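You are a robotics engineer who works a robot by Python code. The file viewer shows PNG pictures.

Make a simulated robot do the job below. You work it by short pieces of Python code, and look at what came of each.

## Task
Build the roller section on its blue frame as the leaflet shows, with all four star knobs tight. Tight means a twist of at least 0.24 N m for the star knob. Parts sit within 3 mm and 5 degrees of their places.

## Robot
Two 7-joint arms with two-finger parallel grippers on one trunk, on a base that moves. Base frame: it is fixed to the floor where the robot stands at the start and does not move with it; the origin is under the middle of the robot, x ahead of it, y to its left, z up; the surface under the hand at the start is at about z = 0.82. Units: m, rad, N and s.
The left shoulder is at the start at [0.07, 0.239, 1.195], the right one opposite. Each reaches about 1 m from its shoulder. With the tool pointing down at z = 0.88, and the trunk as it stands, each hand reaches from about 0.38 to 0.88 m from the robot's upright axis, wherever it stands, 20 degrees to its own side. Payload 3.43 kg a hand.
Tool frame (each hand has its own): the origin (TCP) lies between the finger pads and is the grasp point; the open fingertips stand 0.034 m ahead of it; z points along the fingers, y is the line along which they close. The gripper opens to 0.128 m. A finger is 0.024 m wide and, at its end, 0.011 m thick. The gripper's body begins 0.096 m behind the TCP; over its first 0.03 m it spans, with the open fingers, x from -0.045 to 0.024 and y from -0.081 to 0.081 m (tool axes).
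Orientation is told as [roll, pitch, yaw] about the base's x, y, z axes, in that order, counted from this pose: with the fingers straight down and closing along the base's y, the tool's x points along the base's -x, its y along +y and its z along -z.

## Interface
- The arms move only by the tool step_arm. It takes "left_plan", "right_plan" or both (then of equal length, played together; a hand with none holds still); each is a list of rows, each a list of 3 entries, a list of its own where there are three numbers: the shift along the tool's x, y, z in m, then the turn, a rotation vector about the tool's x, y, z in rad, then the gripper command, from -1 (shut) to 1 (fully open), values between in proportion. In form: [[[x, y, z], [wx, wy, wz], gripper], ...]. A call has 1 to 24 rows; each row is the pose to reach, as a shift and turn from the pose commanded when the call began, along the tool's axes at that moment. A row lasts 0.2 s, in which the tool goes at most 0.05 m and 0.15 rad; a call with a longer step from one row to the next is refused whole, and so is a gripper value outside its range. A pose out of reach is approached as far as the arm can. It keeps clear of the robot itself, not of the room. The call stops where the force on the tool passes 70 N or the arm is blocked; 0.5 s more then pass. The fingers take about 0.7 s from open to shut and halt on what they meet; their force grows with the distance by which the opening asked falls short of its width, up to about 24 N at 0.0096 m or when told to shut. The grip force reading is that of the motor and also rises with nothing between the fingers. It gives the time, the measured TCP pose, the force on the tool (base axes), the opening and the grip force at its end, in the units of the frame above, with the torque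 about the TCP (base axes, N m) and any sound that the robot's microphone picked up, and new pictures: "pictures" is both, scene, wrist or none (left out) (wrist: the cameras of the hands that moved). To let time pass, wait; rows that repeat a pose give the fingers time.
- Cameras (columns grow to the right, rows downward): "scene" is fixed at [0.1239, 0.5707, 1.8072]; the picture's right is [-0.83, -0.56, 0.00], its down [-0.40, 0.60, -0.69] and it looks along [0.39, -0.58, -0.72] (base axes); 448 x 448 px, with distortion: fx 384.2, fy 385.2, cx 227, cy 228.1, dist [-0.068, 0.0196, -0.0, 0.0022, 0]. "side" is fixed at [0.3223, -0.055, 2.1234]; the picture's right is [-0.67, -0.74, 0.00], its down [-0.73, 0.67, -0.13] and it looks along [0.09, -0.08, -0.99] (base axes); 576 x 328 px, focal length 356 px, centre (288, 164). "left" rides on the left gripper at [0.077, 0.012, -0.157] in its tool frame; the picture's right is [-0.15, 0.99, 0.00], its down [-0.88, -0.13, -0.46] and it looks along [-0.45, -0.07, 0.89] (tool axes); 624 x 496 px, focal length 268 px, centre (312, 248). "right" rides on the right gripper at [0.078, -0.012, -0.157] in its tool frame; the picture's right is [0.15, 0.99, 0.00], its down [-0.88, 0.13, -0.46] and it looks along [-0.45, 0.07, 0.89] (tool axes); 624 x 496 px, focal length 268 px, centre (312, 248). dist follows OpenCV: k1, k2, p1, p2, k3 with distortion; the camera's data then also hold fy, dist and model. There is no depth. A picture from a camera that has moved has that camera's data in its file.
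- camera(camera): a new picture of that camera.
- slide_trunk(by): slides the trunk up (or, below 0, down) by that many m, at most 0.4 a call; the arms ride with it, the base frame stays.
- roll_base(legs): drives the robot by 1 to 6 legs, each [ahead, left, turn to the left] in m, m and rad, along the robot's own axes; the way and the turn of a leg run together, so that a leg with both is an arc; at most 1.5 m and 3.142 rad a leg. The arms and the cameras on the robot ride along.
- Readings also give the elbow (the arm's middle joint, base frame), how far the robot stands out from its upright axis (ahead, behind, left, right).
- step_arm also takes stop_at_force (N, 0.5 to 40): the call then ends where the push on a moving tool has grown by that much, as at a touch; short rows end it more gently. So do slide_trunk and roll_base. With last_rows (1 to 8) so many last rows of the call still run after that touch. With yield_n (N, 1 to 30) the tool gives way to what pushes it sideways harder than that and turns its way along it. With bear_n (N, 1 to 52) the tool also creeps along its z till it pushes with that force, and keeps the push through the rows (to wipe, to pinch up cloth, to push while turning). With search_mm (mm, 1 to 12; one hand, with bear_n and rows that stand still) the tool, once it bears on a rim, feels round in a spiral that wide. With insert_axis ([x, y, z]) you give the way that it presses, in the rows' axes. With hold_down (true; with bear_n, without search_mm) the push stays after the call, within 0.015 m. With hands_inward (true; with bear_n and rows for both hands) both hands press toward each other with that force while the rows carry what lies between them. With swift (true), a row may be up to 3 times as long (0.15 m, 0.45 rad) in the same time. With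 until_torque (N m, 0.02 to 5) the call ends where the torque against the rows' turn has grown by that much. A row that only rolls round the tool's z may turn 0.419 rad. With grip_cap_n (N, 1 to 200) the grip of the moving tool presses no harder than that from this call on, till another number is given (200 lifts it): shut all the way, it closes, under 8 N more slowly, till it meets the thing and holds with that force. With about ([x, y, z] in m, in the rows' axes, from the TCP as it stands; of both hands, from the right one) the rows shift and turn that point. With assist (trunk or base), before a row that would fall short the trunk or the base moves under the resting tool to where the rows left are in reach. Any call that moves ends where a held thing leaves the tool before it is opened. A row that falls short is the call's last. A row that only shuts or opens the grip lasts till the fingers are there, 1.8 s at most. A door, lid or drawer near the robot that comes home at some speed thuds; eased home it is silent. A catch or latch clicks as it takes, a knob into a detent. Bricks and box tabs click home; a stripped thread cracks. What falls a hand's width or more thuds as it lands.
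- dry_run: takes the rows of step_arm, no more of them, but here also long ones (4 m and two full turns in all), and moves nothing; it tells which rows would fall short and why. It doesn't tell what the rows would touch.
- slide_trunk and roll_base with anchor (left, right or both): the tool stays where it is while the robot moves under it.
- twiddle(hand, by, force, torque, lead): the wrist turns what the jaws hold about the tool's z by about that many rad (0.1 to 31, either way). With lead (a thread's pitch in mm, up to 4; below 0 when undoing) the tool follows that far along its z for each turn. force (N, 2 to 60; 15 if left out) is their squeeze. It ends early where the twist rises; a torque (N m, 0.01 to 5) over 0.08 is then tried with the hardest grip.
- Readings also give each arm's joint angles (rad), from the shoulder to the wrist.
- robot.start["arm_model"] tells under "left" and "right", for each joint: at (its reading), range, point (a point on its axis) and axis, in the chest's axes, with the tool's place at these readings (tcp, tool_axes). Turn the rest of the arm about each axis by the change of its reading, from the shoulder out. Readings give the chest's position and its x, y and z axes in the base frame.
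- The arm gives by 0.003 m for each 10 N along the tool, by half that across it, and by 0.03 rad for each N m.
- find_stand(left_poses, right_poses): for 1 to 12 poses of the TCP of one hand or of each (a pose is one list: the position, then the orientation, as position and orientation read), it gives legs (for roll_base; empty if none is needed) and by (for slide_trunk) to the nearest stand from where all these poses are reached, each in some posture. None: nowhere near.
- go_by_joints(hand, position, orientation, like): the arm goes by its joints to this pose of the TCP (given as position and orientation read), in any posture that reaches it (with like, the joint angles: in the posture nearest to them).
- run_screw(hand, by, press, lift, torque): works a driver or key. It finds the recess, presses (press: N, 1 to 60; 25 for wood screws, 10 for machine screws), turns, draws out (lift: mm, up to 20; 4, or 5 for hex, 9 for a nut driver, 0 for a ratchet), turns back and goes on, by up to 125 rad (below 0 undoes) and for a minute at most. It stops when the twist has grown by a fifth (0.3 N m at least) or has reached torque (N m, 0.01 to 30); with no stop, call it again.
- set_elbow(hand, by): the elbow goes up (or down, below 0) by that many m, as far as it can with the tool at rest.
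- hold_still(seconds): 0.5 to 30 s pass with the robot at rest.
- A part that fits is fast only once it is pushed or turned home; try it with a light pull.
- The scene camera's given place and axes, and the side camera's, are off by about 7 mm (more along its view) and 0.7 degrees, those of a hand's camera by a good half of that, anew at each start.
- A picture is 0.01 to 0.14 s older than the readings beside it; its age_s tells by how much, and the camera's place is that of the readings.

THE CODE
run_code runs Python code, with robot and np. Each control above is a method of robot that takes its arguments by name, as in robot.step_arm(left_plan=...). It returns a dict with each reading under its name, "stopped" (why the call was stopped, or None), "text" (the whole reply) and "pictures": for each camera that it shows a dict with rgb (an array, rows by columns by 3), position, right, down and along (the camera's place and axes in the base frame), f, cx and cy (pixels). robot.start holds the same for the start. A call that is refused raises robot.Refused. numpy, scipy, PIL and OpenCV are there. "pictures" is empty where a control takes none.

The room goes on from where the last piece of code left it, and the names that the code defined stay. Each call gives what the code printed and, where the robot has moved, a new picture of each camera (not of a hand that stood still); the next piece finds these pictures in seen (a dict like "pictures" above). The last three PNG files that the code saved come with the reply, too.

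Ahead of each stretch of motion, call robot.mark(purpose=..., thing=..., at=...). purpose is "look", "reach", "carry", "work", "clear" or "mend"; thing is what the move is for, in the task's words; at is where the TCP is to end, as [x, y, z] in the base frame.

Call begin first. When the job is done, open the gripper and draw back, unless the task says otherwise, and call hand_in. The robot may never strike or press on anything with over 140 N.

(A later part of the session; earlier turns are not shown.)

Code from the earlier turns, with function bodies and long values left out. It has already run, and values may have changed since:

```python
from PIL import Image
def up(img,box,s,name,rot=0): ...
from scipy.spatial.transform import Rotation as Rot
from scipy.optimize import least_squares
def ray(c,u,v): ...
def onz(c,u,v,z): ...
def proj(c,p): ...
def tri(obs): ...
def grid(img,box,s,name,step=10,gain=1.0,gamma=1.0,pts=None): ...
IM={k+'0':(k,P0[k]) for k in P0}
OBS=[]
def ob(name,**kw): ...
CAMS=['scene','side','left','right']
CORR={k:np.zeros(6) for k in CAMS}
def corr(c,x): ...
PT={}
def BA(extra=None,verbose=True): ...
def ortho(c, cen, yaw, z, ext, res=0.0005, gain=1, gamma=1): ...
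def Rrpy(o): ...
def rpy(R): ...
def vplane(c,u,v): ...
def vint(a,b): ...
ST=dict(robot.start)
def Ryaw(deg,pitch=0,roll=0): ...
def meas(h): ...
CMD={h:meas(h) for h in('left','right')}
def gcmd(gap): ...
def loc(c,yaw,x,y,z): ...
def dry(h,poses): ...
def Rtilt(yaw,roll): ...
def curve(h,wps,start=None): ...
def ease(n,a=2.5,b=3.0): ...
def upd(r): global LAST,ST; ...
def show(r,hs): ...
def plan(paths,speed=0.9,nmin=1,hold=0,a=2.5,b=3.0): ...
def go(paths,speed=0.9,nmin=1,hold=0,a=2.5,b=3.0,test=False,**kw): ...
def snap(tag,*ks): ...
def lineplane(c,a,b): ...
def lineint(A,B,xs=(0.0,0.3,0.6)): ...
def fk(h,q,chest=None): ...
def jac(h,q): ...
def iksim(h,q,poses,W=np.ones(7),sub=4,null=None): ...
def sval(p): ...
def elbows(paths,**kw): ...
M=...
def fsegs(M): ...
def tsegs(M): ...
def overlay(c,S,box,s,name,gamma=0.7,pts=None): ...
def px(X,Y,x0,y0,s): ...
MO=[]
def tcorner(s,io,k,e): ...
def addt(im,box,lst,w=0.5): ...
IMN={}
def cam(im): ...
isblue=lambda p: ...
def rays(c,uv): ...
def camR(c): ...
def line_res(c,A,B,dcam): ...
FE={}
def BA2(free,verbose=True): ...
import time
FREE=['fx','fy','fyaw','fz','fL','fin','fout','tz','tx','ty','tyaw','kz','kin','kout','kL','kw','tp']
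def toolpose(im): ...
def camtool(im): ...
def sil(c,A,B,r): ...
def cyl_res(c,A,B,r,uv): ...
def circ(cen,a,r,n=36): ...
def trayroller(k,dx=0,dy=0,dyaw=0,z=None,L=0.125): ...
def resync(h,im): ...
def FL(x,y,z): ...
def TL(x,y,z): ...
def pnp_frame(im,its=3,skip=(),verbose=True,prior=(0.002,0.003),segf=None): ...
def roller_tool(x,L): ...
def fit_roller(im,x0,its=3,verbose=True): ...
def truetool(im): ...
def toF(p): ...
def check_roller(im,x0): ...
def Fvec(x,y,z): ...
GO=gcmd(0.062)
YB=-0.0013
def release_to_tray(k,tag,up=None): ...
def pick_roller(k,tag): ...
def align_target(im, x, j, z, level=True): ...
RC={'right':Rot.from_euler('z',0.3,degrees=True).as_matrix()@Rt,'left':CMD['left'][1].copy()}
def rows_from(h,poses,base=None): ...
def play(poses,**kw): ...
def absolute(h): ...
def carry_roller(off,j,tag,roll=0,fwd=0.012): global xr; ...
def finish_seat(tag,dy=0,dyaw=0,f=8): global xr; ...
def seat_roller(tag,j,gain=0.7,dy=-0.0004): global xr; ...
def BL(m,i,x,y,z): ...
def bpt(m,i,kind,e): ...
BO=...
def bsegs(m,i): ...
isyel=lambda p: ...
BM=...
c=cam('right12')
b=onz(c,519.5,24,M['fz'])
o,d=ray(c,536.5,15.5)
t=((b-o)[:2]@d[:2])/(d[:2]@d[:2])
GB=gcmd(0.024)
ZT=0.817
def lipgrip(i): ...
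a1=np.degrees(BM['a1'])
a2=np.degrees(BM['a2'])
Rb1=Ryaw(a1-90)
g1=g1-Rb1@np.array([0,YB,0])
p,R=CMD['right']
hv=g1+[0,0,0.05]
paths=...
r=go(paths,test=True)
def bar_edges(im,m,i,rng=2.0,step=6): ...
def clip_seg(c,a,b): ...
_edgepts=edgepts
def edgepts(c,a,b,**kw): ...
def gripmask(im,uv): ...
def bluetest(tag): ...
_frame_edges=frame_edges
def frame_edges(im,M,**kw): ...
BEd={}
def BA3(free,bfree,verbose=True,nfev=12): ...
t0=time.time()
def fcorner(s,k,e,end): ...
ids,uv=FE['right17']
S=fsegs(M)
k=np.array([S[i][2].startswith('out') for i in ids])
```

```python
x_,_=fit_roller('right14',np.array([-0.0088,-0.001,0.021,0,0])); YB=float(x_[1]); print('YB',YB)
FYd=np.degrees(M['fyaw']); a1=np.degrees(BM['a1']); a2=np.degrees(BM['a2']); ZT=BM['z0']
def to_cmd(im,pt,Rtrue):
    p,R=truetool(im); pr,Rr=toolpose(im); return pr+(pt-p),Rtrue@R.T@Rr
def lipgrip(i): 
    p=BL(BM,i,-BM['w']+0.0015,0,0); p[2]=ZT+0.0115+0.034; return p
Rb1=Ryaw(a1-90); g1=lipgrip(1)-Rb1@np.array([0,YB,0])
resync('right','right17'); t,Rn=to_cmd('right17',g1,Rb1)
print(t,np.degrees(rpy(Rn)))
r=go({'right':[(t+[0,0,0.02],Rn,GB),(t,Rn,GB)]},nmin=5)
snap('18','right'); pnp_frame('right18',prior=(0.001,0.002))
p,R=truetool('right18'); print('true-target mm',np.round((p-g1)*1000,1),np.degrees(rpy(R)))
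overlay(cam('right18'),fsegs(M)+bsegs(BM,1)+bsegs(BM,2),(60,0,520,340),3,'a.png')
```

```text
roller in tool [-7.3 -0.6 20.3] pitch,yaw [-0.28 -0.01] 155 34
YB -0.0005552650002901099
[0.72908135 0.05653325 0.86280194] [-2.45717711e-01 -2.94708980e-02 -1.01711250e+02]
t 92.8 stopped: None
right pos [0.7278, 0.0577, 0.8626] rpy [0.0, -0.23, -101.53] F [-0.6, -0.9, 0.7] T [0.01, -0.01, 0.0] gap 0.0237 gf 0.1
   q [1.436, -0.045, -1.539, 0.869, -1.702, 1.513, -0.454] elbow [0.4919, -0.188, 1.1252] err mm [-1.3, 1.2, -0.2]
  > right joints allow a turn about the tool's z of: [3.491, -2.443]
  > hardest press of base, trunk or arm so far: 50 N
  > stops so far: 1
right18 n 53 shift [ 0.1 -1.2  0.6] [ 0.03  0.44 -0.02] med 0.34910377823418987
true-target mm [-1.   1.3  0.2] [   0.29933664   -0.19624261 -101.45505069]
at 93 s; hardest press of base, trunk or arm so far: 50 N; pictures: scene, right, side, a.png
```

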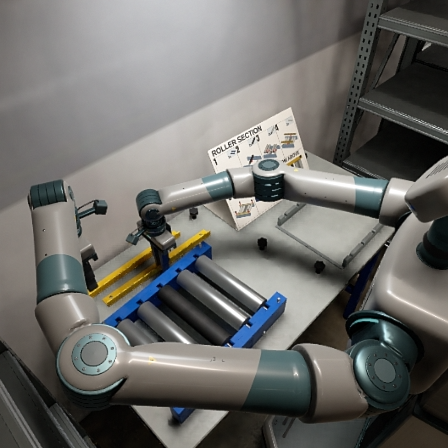

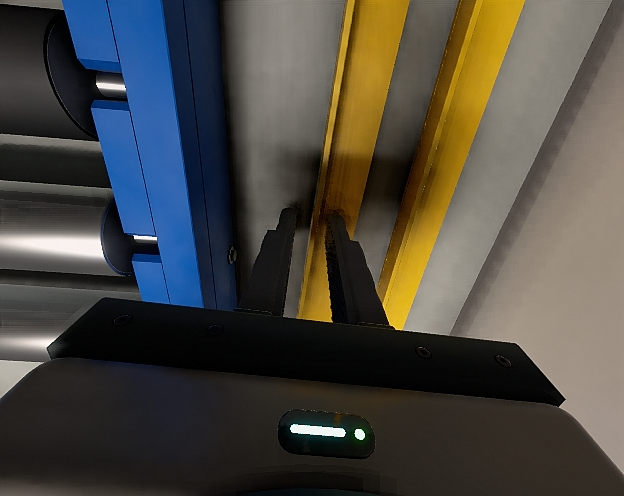

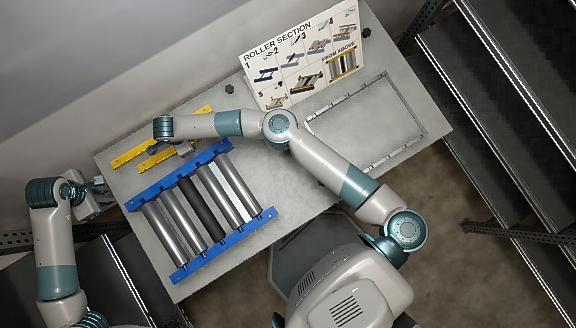

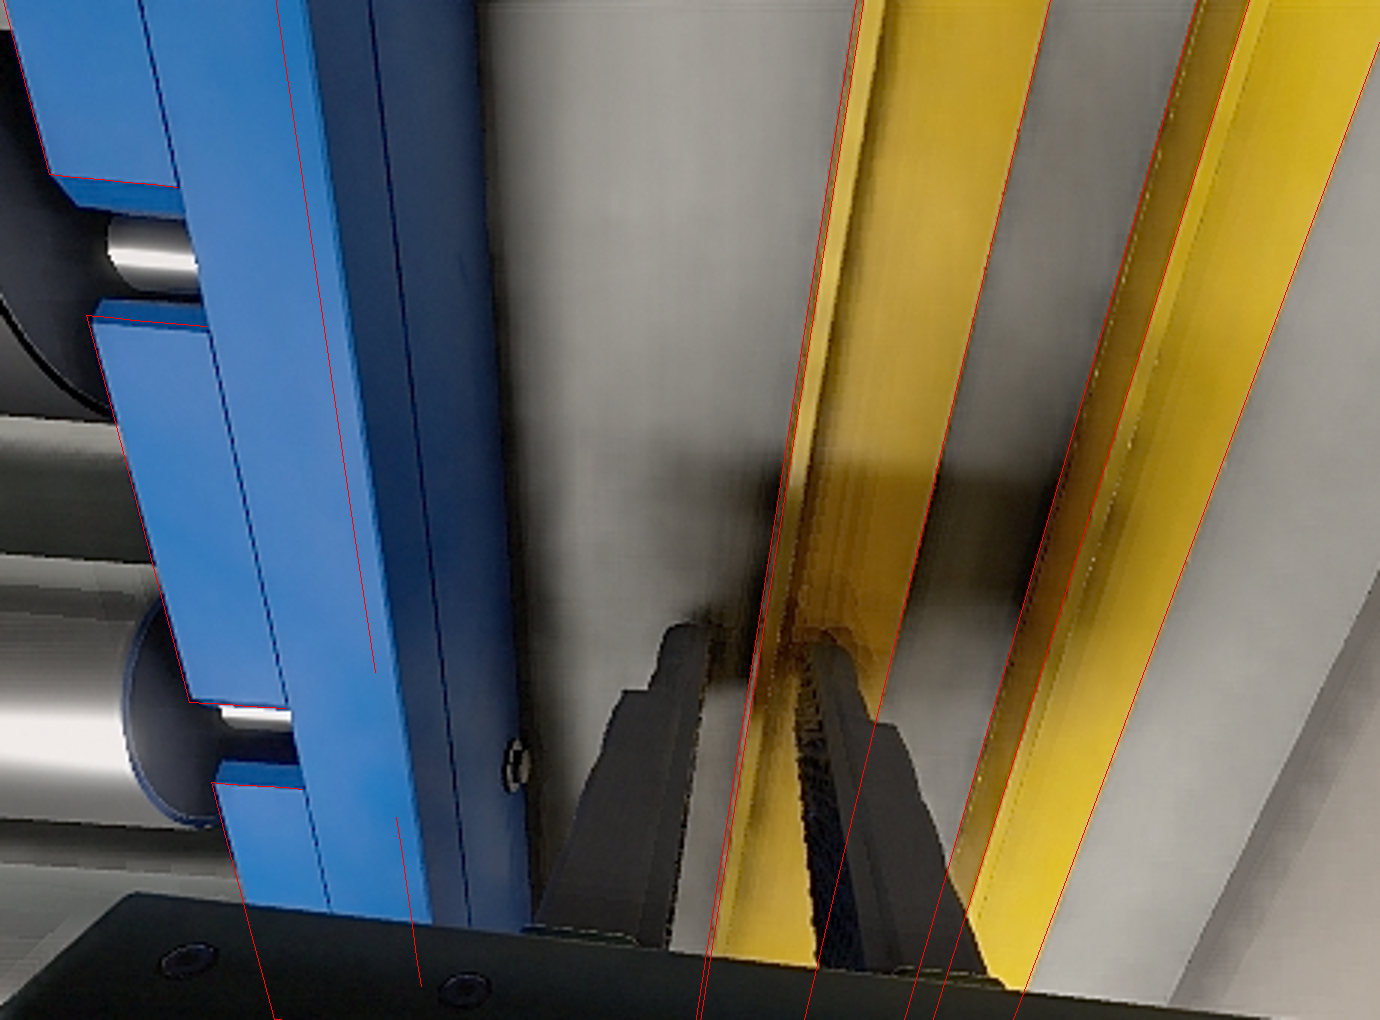

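```python
p,R=CMD['right']
play({'right':[(p,R,-1)]})
snap('19','right','left'); IMN['right19']=IMN['right18'].copy(); pnp_frame('right19',prior=(0.001,0.003)); IMN['left19']=IMN['left17'].copy(); pnp_frame('left19',prior=(0.001,0.002))
overlay(cam('right19'),fsegs(M)+bsegs(BM,1)+bsegs(BM,2),(60,0,520,340),3,'a.png')
overlay(cam('left19'),fsegs(M)+bsegs(BM,1)+bsegs(BM,2),(150,0,360,220),5,'b.png')
```

```text
t 93.8 stopped: None
right pos [0.7276, 0.0577, 0.8625] rpy [-0.11, -0.17, -101.7] F [1.3, -0.1, 0.3] T [0.07, -0.04, -0.06] gap 0.0035 gf 23.7
   q [1.436, -0.044, -1.539, 0.871, -1.702, 1.513, -0.452] elbow [0.4919, -0.188, 1.1252] err mm [-1.5, 1.2, -0.3]
  > right joints allow a turn about the tool's z of: [3.491, -2.443]
  > hardest press of base, trunk or arm so far: 50 N
  > stops so far: 1
right19 n 55 shift [ 0.3 -1.2  0.8] [ 0.08  0.26 -0.07] med 0.26111659315281444
left19 n 76 shift [-0.1 -0.3  0.6] [-0.02 -0.05 -0.05] med 0.1010989944948
at 94 s; hardest press of base, trunk or arm so far: 50 N; pictures: scene, right, side, a.png, b.png
```

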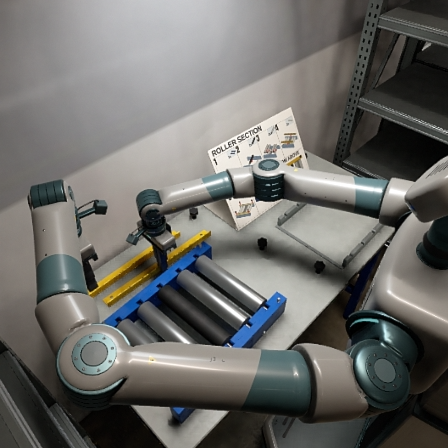

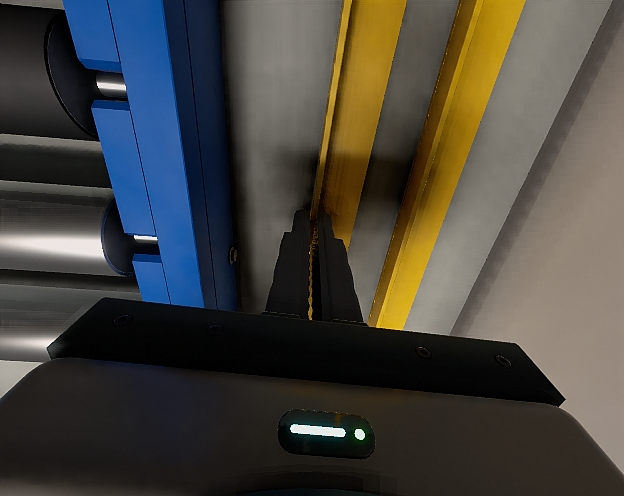

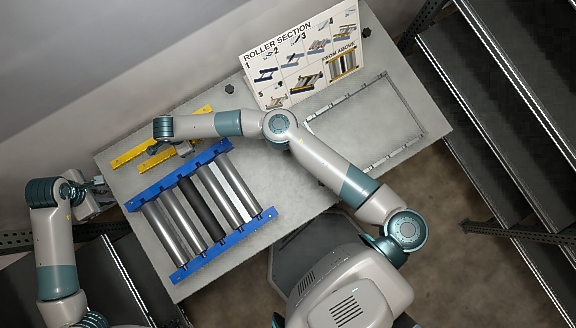

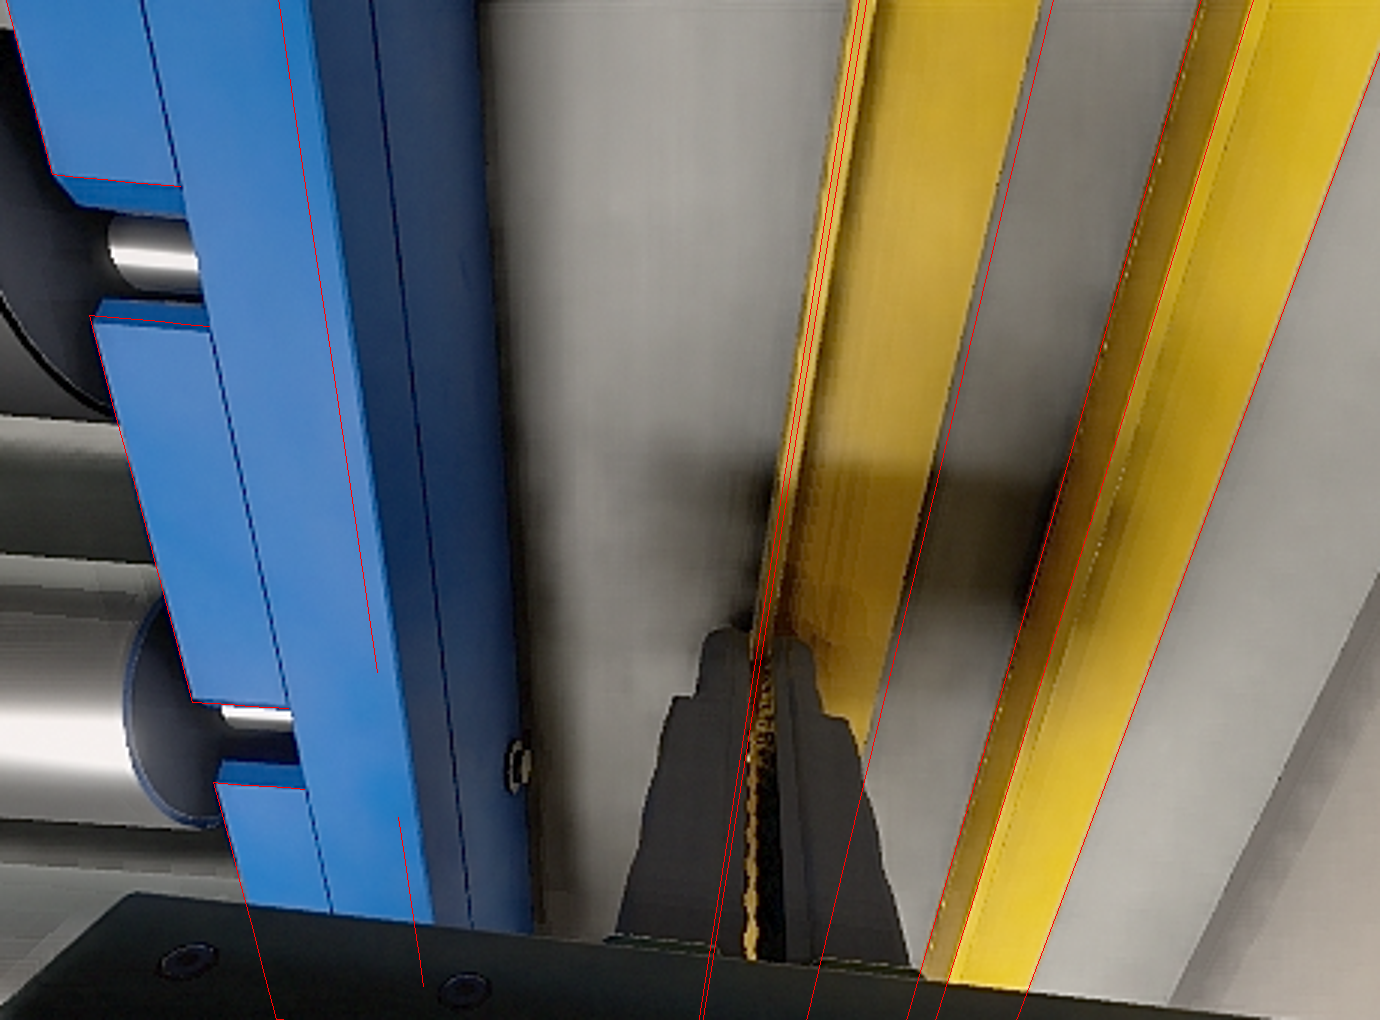

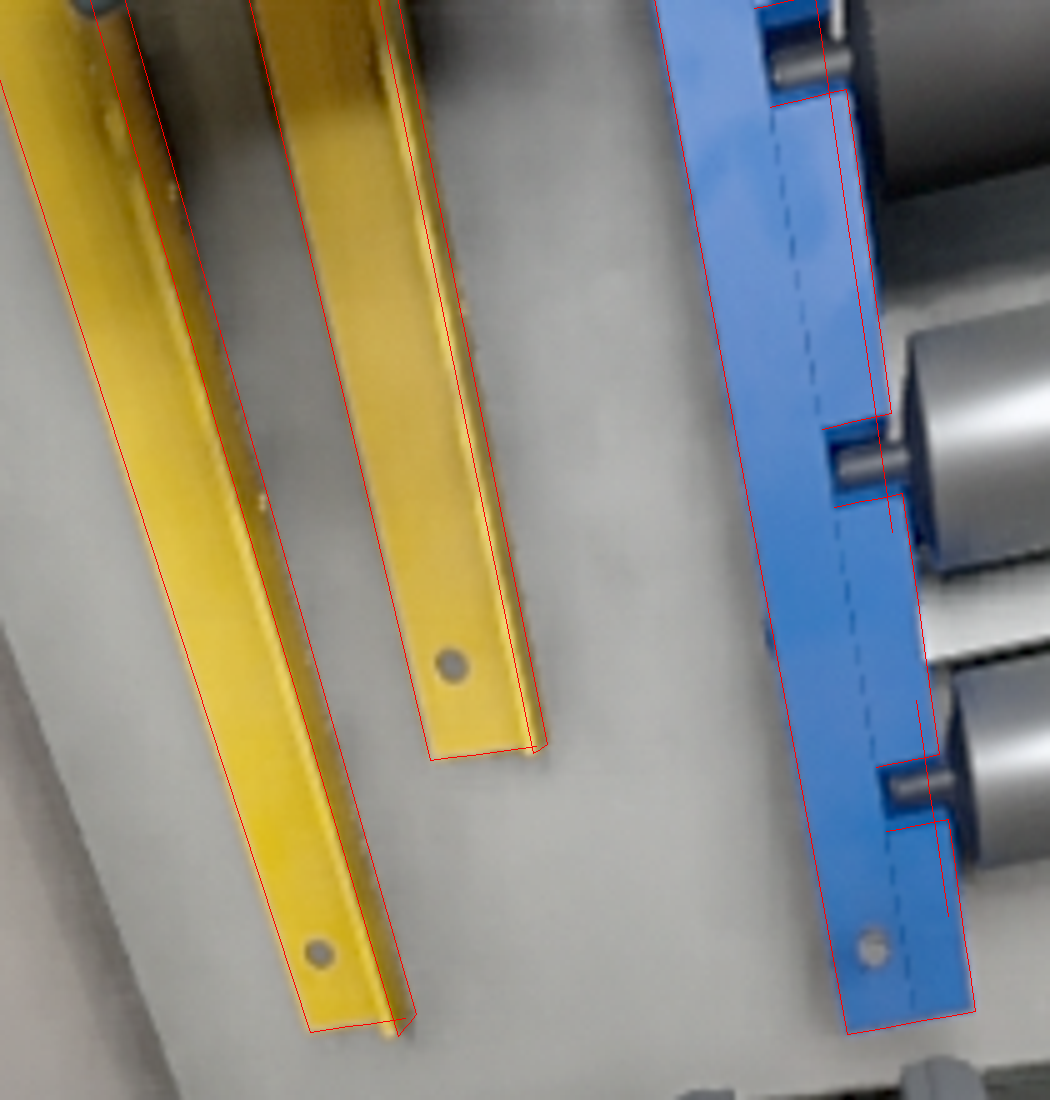

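```python
def bar_local_segs():
    w,L,H,t=0.018,0.21,0.0227,0.003; lt=0.004
    P=lambda *a:np.array(a,float)
    return [(P(w,-L,t),P(w,L,t),'far'),(P(-w,-L,0),P(-w,L,0),'bot'),(P(-w,-L,H),P(-w,L,H),'lip'),(P(-w+lt,-L,H),P(-w+lt,L,H),'lipin')]+[(P(-w+lt,e*L,t),P(w,e*L,t),'end') for e in(-1,1)]+[(P(-w,e*L,0),P(-w,e*L,H),'vend') for e in(-1,1)]
BLS=bar_local_segs()
def bar_world(pb,Rb): return [(pb+Rb@a,pb+Rb@b,t) for a,b,t in BLS]
def fit_bar_tool(im,T0,its=3,prior=(0.002,0.0003,0.001,0.01,0.02,0.02),draw=None):
    c=camtool(im); pb0,Rb0=T0
    def pose(x): return pb0+Rb0@x[:3],Rb0@Rot.from_rotvec(x[3:]).as_matrix()
    x=np.zeros(6)
    for it in range(its):
        pb,Rb=pose(x); ids=[];uv=[]
        for j,(a,b,tag) in enumerate(bar_world(pb,Rb)[:3]):
            loc_cam=Rb.T@(c['position']-pb); outside=loc_cam[0]<-0.018
            if tag=='bot' and not outside: continue
            if tag=='lip' and outside: continue
            e=edgepts(c,a,b,rng=4 if it==0 else 2,step=3,test=lambda p,q:isyel(p)!=isyel(q))
            if len(e): e=e[e[:,1]<(200 if tag!='far' else 225)]
            ids+=[j]*len(e);uv+=list(e)
        ids=np.array(ids);uv=np.array(uv);D=rays(c,uv)
        def res(x):
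            S=np.array([s[:2] for s in bar_world(*pose(x))])[ids]
            return np.concatenate([line_res(c,S[:,0],S[:,1],D)/1.0,x/prior])
        x=least_squares(res,x,loss='cauchy',x_scale=0.001).x
    print('bar in hand: change mm',np.round(x[:3]*1000,1),'deg',np.round(np.degrees(x[3:]),2),np.bincount(ids))
    return pose(x),uv
p,R=truetool('right18')
pb=np.array([BM['x1'],BM['y1'],BM['z0']]);Rb=Rot.from_euler('z',BM['a1']).as_matrix()
TB0=(R.T@(pb-p),R.T@Rb); print(np.round(TB0[0]*1000,1))
TB,uv=fit_bar_tool('right19',TB0); print(np.round(TB[0]*1000,1))
def tool_for_bar(TB,pb,Rb):
    R=Rb@TB[1].T; return pb-R@TB[0],R
Rnear=Rot.from_euler('z',M['fyaw']+np.pi).as_matrix()
hv,Rh=tool_for_bar(TB,FL(-0.146,0,0.918),Rnear); print(hv,np.degrees(rpy(Rh)))
resync('right','right19'); absolute('right'); p,R=CMD['right']
paths={'right':[(p+[0,0,0.07],R,-1),(p+[-0.03,0.01,0.125],Ryaw(-90),-1),([0.56,0.13,0.995],Ryaw(-10),-1),(hv+[0.025,-0.01,0.028],Ryaw(70),-1),(hv,Rh,-1)]}
ps=elbows(paths); qs=np.array(iksim('right',ST['right_joint angles'],ps['right'])); print(qs.min(0).round(2),qs.max(0).round(2))
r=go(paths,test=True)
if 'every row' in r['text']:
    robot.mark(purpose='carry',thing='yellow bar',at=(hv-[0,0,0.0275]).tolist())
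    go(paths,speed=0.97,a=3,b=3)
    snap('20','right','left','side','scene')
```

```text
[-0.9 16.7 45.8]
bar in hand: change mm [-1.4 -0.  -0.5] deg [-0.1   0.1   0.12] [24  6]
[-0.9 15.3 46.3]
[0.3858444  0.18629623 0.96414582] [ 0.39880473 -0.09626713 82.21257307]
right elbow s [-0.094, -0.096, -0.098, -0.108, -0.114, -0.117, -0.119, -0.119, -0.119, -0.117, -0.116, -0.114, -0.112, -0.109, -0.107, -0.104, -0.101, -0.098, -0.095, -0.091, -0.087, -0.083, -0.077, -0.071, -0.064, -0.057, -0.05, -0.046, -0.044] end [ 0.488 -0.136  1.169] q [ 1.53 -0.17 -1.49  1.81 -1.58  1.66 -2.6 ]
[ 1.44 -0.17 -1.54  0.87 -1.7   1.52 -2.6 ] [ 1.59  0.02 -1.45  1.81 -1.54  1.69 -0.45]
29 rows right hand would fall short: row 15 (row 15: the arm would meet the robot's body; short by 0.001 m and 0.367 rad; another posture of the arm reaches the last pose; with assist the robot looks for a place from which the rows are in reach)
at 94 s; hardest press of base, trunk or arm so far: 50 N; pictures: scene, side
```

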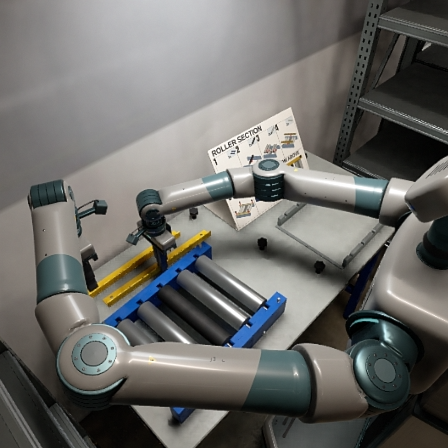

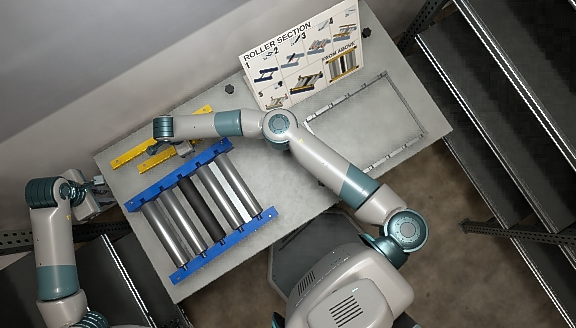

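```python
def rows_from(h,poses,base=None):
    p0,Rb=base or CMD[h]; Rc=RC[h]; out=[]; prev=np.zeros(3)
    for p,R,g in poses:
        v=Rot.from_matrix(Rc.T@R@Rb.T@Rc).as_rotvec(); n=np.linalg.norm(v)
        if n>1e-6:
            v=min([v*(1+k*2*np.pi/n) for k in(-1,0,1)],key=lambda w:np.linalg.norm(w-prev))
        prev=v; out.append([(Rc.T@(np.array(p)-p0)).tolist(),v.tolist(),float(g)])
    return out
r=go(paths,test=True)
if 'every row' in r['text']:
    robot.mark(purpose='carry',thing='yellow bar',at=(hv-[0,0,0.0275]).tolist())
    go(paths,speed=0.97,a=3,b=3)
    snap('20','right','left','side','scene')
    pnp_frame('right20',prior=(0.0015,0.003)); IMN['left20']=IMN['left19'].copy(); pnp_frame('left20',prior=(0.0015,0.002))
    TB,uv=fit_bar_tool('right20',TB)
    p,R=truetool('right20'); pb,Rb=p+R@TB[0],R@TB[1]
    for e in(-1,1): print('hole',np.round(toF(pb+Rb@[0.006,e*0.185,0])*1000,1))
    overlay(cam('right20'),fsegs(M)+bar_world(pb,Rb),(60,0,520,340),3,'a.png',pts=uv)
    overlay(cam('left20'),fsegs(M)+bar_world(pb,Rb),(500,40,624,190),7,'b.png')
```

```text
29 rows every row is in reach
t 97.2 stopped: None
right pos [0.5635, 0.1284, 0.9933] rpy [0.0, 0.52, -12.2] F [0.1, -0.3, -2.4] T [0.01, 0.02, 0.0] gap 0.0035 gf 23.6
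   q [1.592, -0.009, -1.461, 1.475, -1.559, 1.677, -1.447] elbow [0.4972, -0.2031, 1.1944] err mm [-0.0, -0.3, -1.7]
  > right joints allow a turn about the tool's z of: [4.363, -1.396]
  > hardest press of base, trunk or arm so far: 50 N
  > stops so far: 1
t 100.2 stopped: None
right pos [0.3873, 0.1844, 0.9646] rpy [0.69, 0.0, 82.1] F [-0.2, 0.8, -2.8] T [0.03, -0.03, 0.0] gap 0.0035 gf 24.3
   q [1.541, -0.164, -1.492, 1.82, -1.574, 1.653, -2.594] elbow [0.4865, -0.1386, 1.1725] err mm [1.5, -1.9, 0.5]
  > right joints allow a turn about the tool's z of: [5.585, -0.349]
  > hardest press of base, trunk or arm so far: 50 N
  > stops so far: 1
right20 n 26 shift [-0.3 -0.5 -0.4] [-0.01 -0.08  0.04] med 0.048142457885282264
left20 n 51 shift [-0.2 -0.1  0.4] [ 0.   -0.01 -0.1 ] med 0.15809916607498192
bar in hand: change mm [ 1.5 -0.  -7.8] deg [-0.17  0.05 -0.21] [25 18]
hole [-152.5  182.8  911.9]
hole [-154.9 -187.2  911.3]
at 100 s; hardest press of base, trunk or arm so far: 50 N; pictures: scene, right, side, a.png, b.png
```

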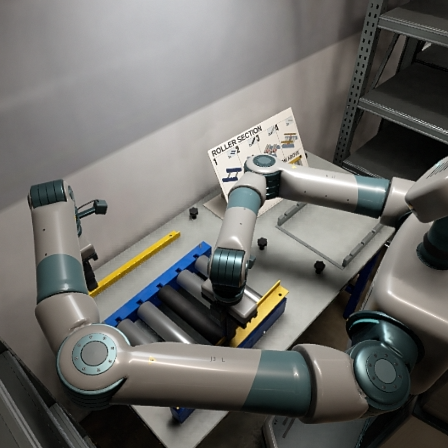

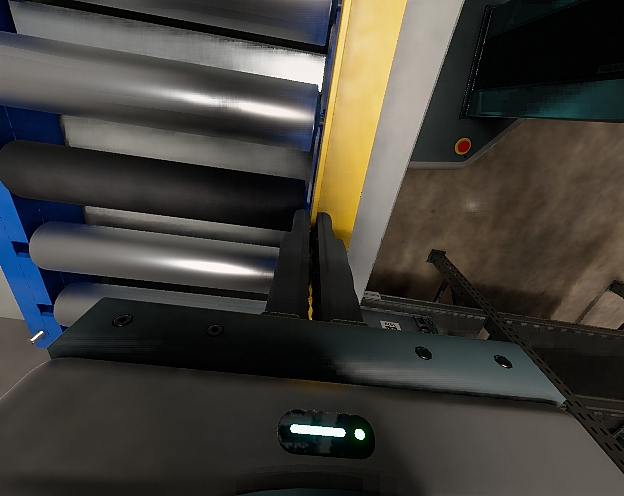

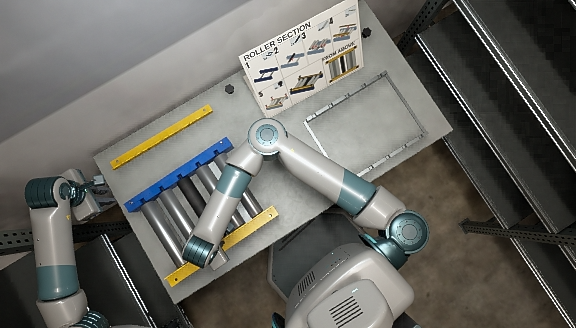

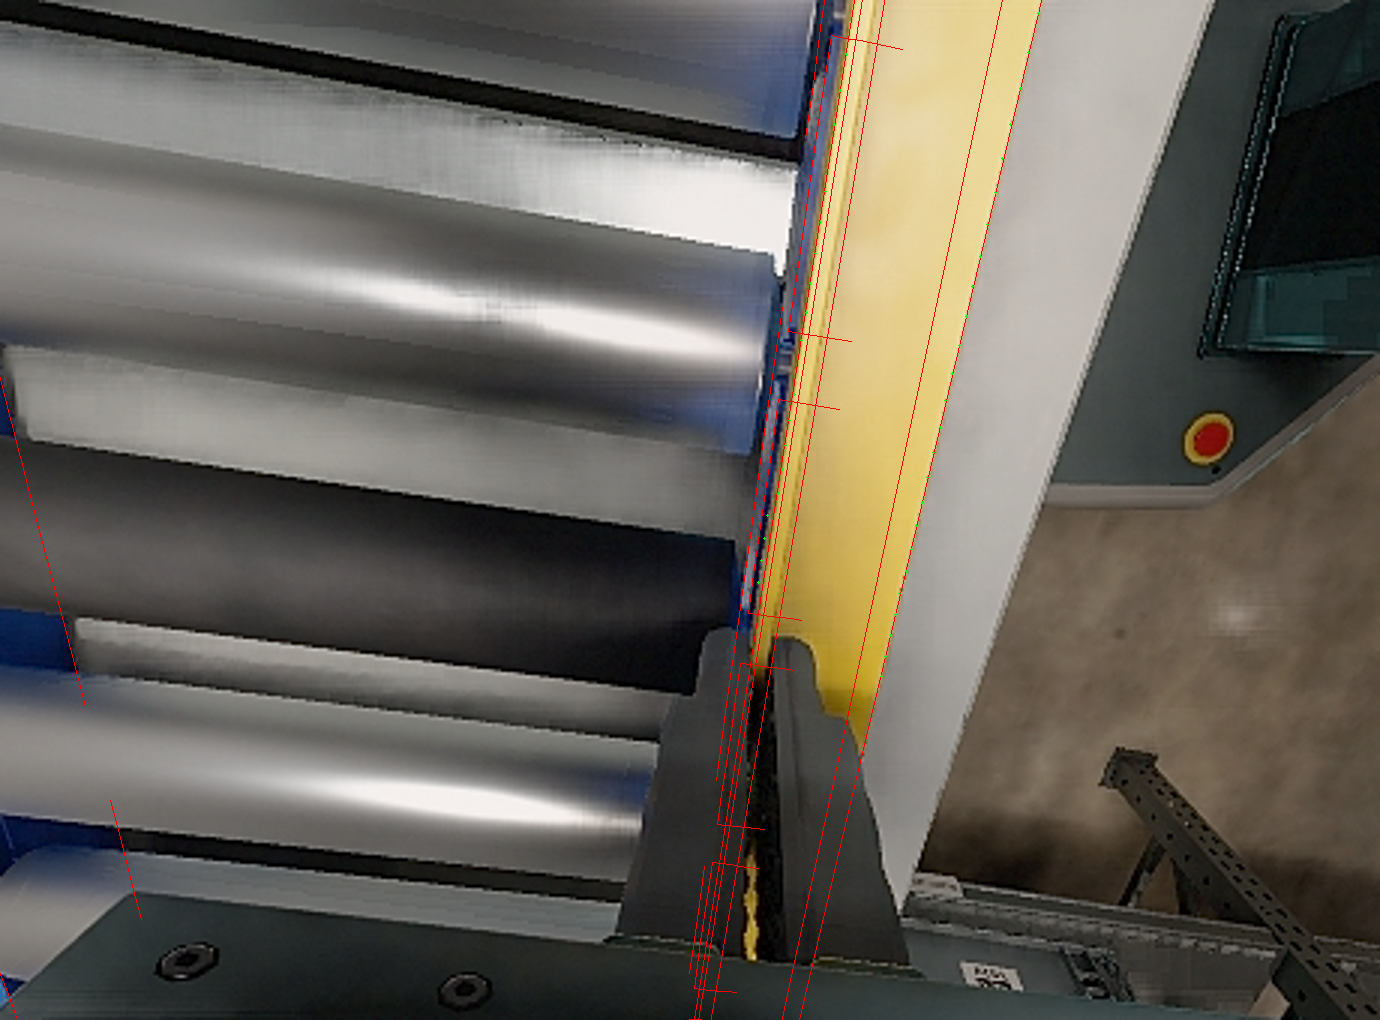

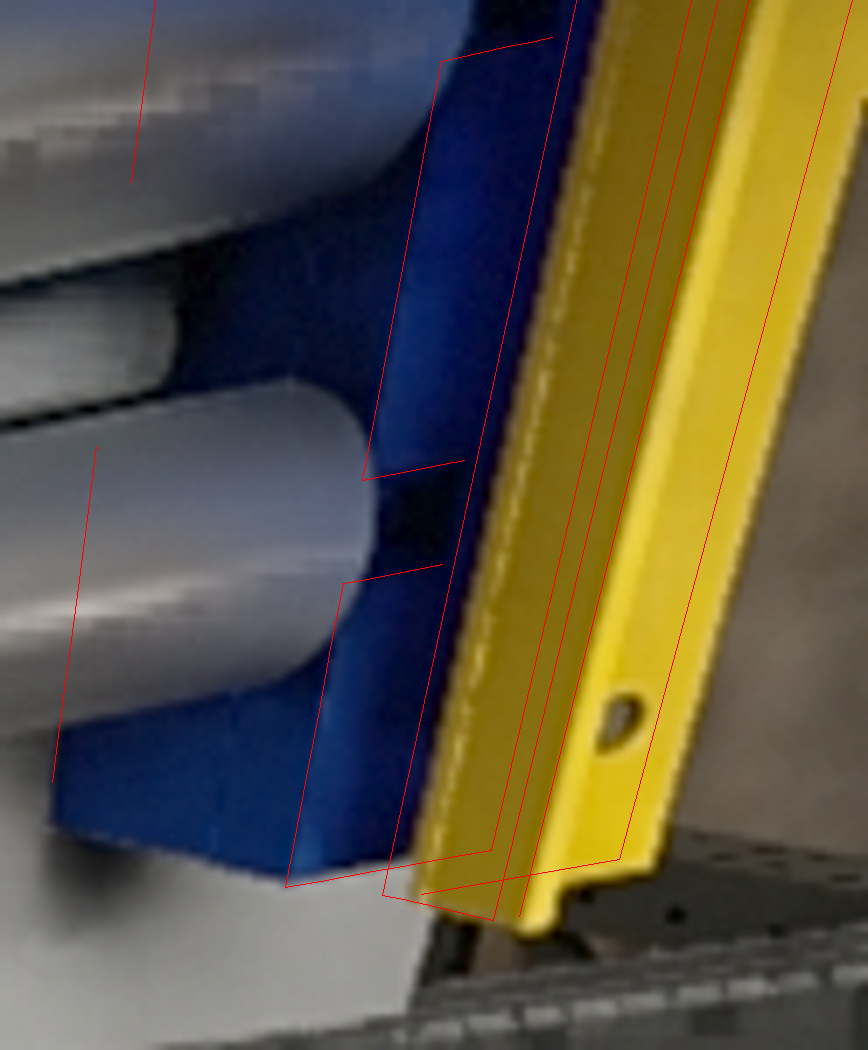

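```python
TB,uv=fit_bar_tool('right19',TB0)
p,R=truetool('right20'); pb,Rb=p+R@TB[0],R@TB[1]
for e in(-1,1): print('hole',np.round(toF(pb+Rb@[0.006,e*0.185,0])*1000,1))
p2,R2=toolpose('right20')
for e in(-1,1): print('hole by reading',np.round(toF(p2+R2@TB[0]+R2@TB[1]@[0.006,e*0.185,0])*1000,1))
def holes(pb,Rb): return sum([circ(pb+Rb@[0.006,e*0.185,0.003],Rb[:,2],0.0046,12) for e in(-1,1)],[])
overlay(cam('right20'),fsegs(M)+bar_world(pb,Rb),(270,0,430,260),5,'a.png')
overlay(cam('left20'),fsegs(M)+bar_world(pb,Rb)+holes(pb,Rb),(500,40,624,190),7,'b.png')
a=overlay(cam('side20'),fsegs(M)+bar_world(pb,Rb)+holes(pb,Rb),(245,195,295,235),12,None)
b=overlay(cam('side20'),fsegs(M)+bar_world(pb,Rb)+holes(pb,Rb),(155,255,205,295),12,None)
c=overlay(cam('scene20'),fsegs(M)+bar_world(pb,Rb)+holes(pb,Rb),(250,270,300,310),12,None)
d=overlay(cam('scene20'),fsegs(M)+bar_world(pb,Rb)+holes(pb,Rb),(155,385,205,425),12,None)
Image.fromarray(np.vstack([np.hstack([a,b]),np.hstack([c,d])])).save('c.png')
```

```text
bar in hand: change mm [-1.4 -0.  -0.5] deg [-0.1   0.1   0.12] [24  6]
hole [-151.7  182.7  919.2]
hole [-152.7 -187.3  919.6]
hole by reading [-152.5  183.3  919. ]
hole by reading [-153.1 -186.7  919.5]
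at 100 s; hardest press of base, trunk or arm so far: 50 N; pictures: a.png, b.png, c.png
```

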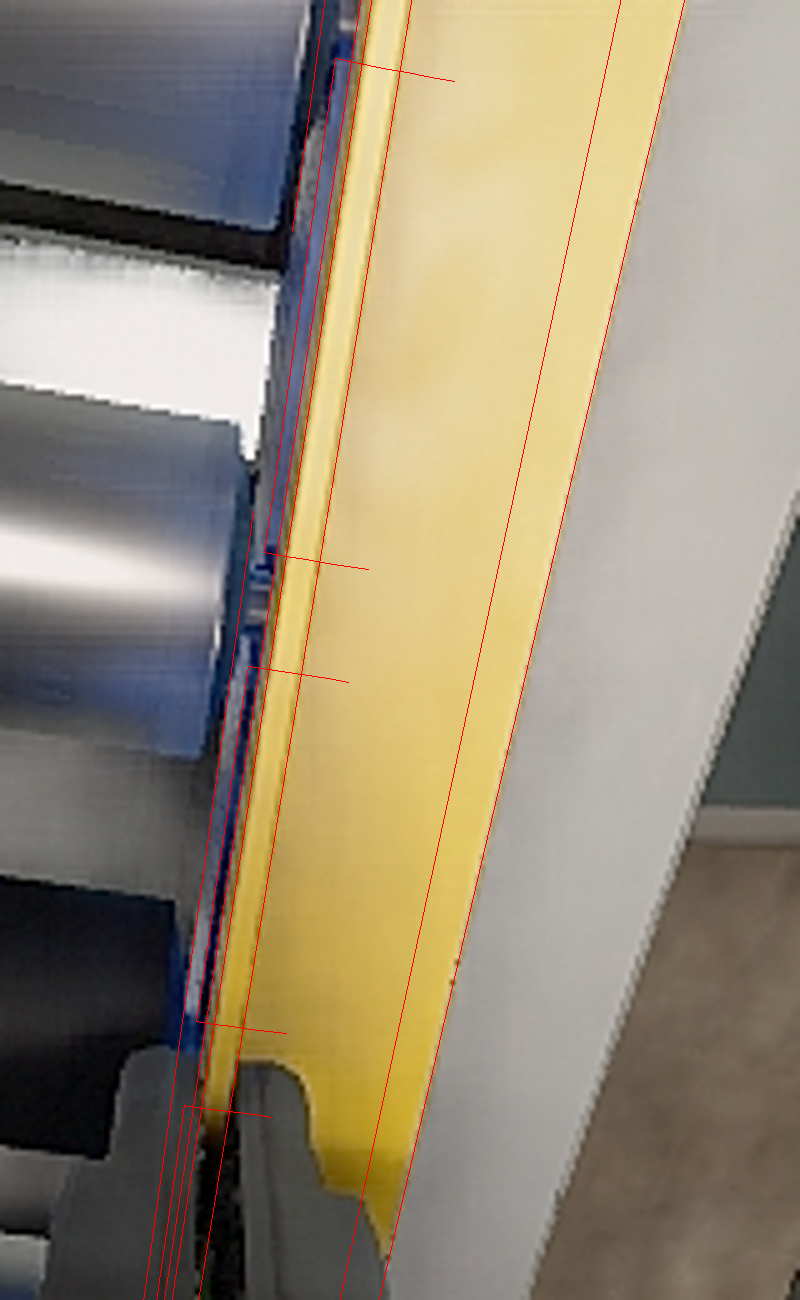

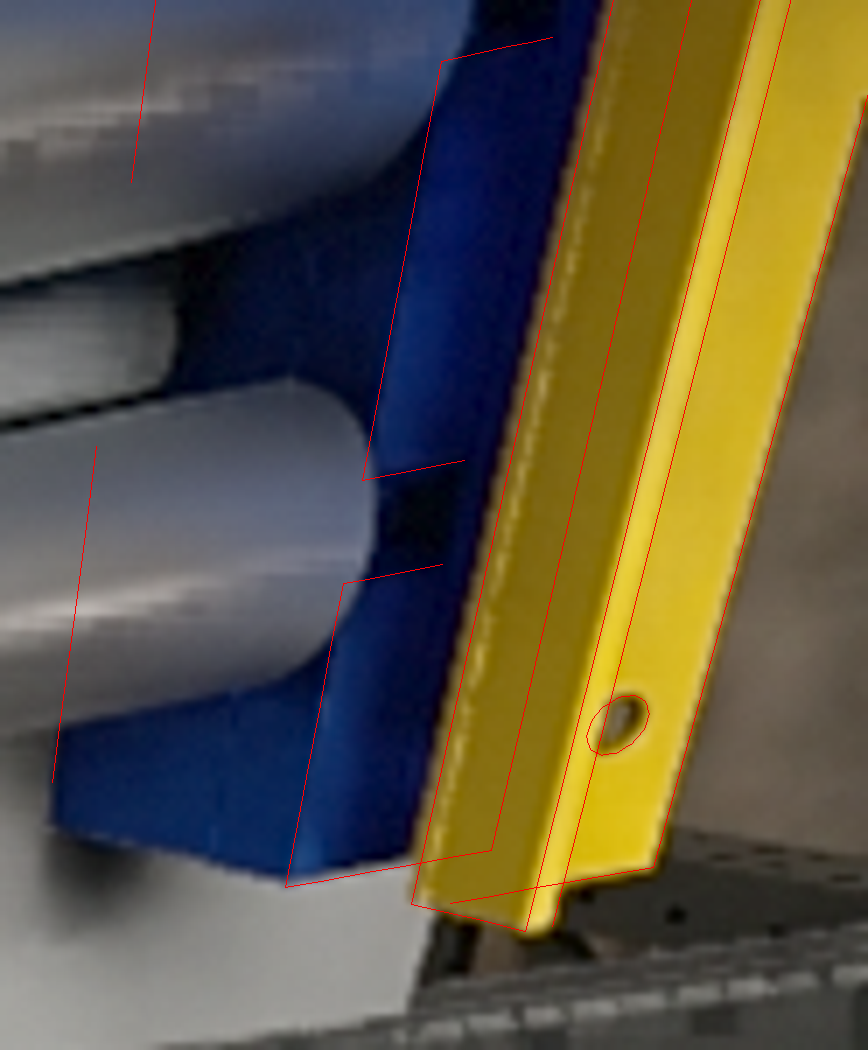

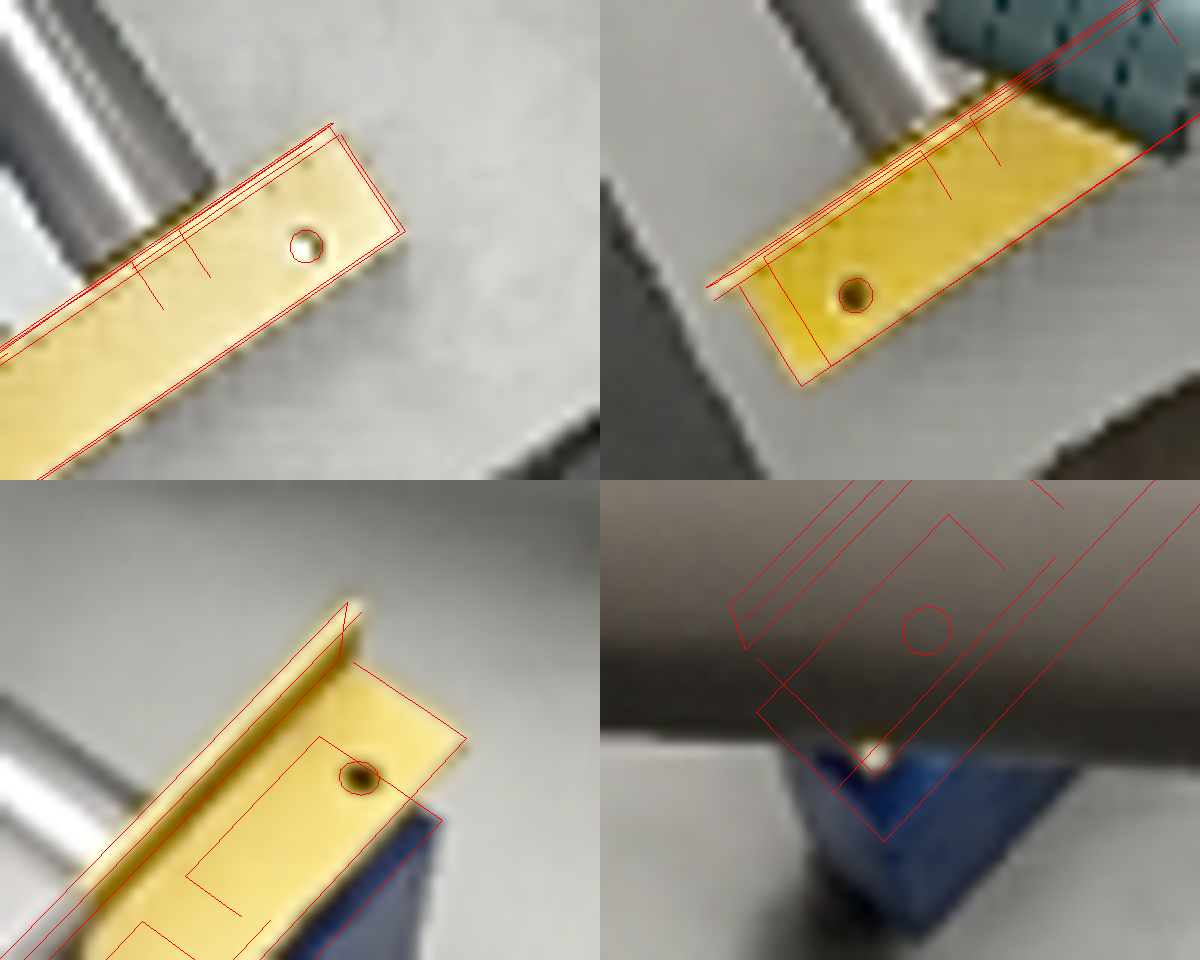

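```python
def bar_state(tag,h='right',other='left',box=None):
    im=h+tag
    p,R=truetool(im); pb,Rb=p+R@TB[0],R@TB[1]
    print('holes',[np.round(toF(pb+Rb@[0.006,e*0.185,0])*1000,1).tolist() for e in(-1,1)])
    p2,R2=toolpose(im); print('by reading',[np.round(toF(p2+R2@TB[0]+R2@TB[1]@[0.006,e*0.185,0])*1000,1).tolist() for e in(-1,1)])
    return pb,Rb
resync('right','right20'); p,R=CMD['right']
Rn=Rot.from_euler('z',0.1,degrees=True).as_matrix()@R
go({'right':[(p+Fvec(0,0.0016,-0.0105),Rn,-1)]},nmin=3)
snap('21','right','left','side','scene')
pnp_frame('right21',prior=(0.001,0.002)); IMN['left21']=IMN['left20'].copy()
pb,Rb=bar_state('21')
def barviews(tag,pb,Rb):
    overlay(cam('right'+tag),fsegs(M)+bar_world(pb,Rb),(270,0,430,260),4,'a.png')
    overlay(cam('left'+tag),fsegs(M)+bar_world(pb,Rb)+holes(pb,Rb),(520,90,624,190),8,'b.png')
    a=overlay(cam('side'+tag),bar_world(pb,Rb),(255,200,285,225),16,None,gamma=1.5)
    b=overlay(cam('side'+tag),bar_world(pb,Rb),(160,265,190,290),16,None,gamma=1)
    Image.fromarray(np.hstack([a,b])).save('c.png')
barviews('21',pb,Rb)
```

```text
t 101.2 stopped: None
right pos [0.3866, 0.1865, 0.9542] rpy [0.69, 0.0, 82.1] F [0.8, -0.3, -2.7] T [0.0, -0.04, 0.0] gap 0.0035 gf 23.7
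   q [1.527, -0.168, -1.508, 1.815, -1.59, 1.642, -2.599] elbow [0.4883, -0.1403, 1.1653] err mm [1.3, 0.2, -0.6]
  > right joints allow a turn about the tool's z of: [5.585, -0.349]
  > hardest press of base, trunk or arm so far: 50 N
  > stops so far: 1
right21 n 18 shift [-0.1 -0.6 -0.3] [ 0.01 -0.04  0.03] med 0.08207250780478421
holes [[-151.3, 185.1, 908.4], [-152.4, -184.9, 908.9]]
by reading [[-151.8, 185.7, 908.5], [-152.7, -184.2, 908.9]]
at 101 s; hardest press of base, trunk or arm so far: 50 N; pictures: scene, right, side, a.png, b.png, c.png
```

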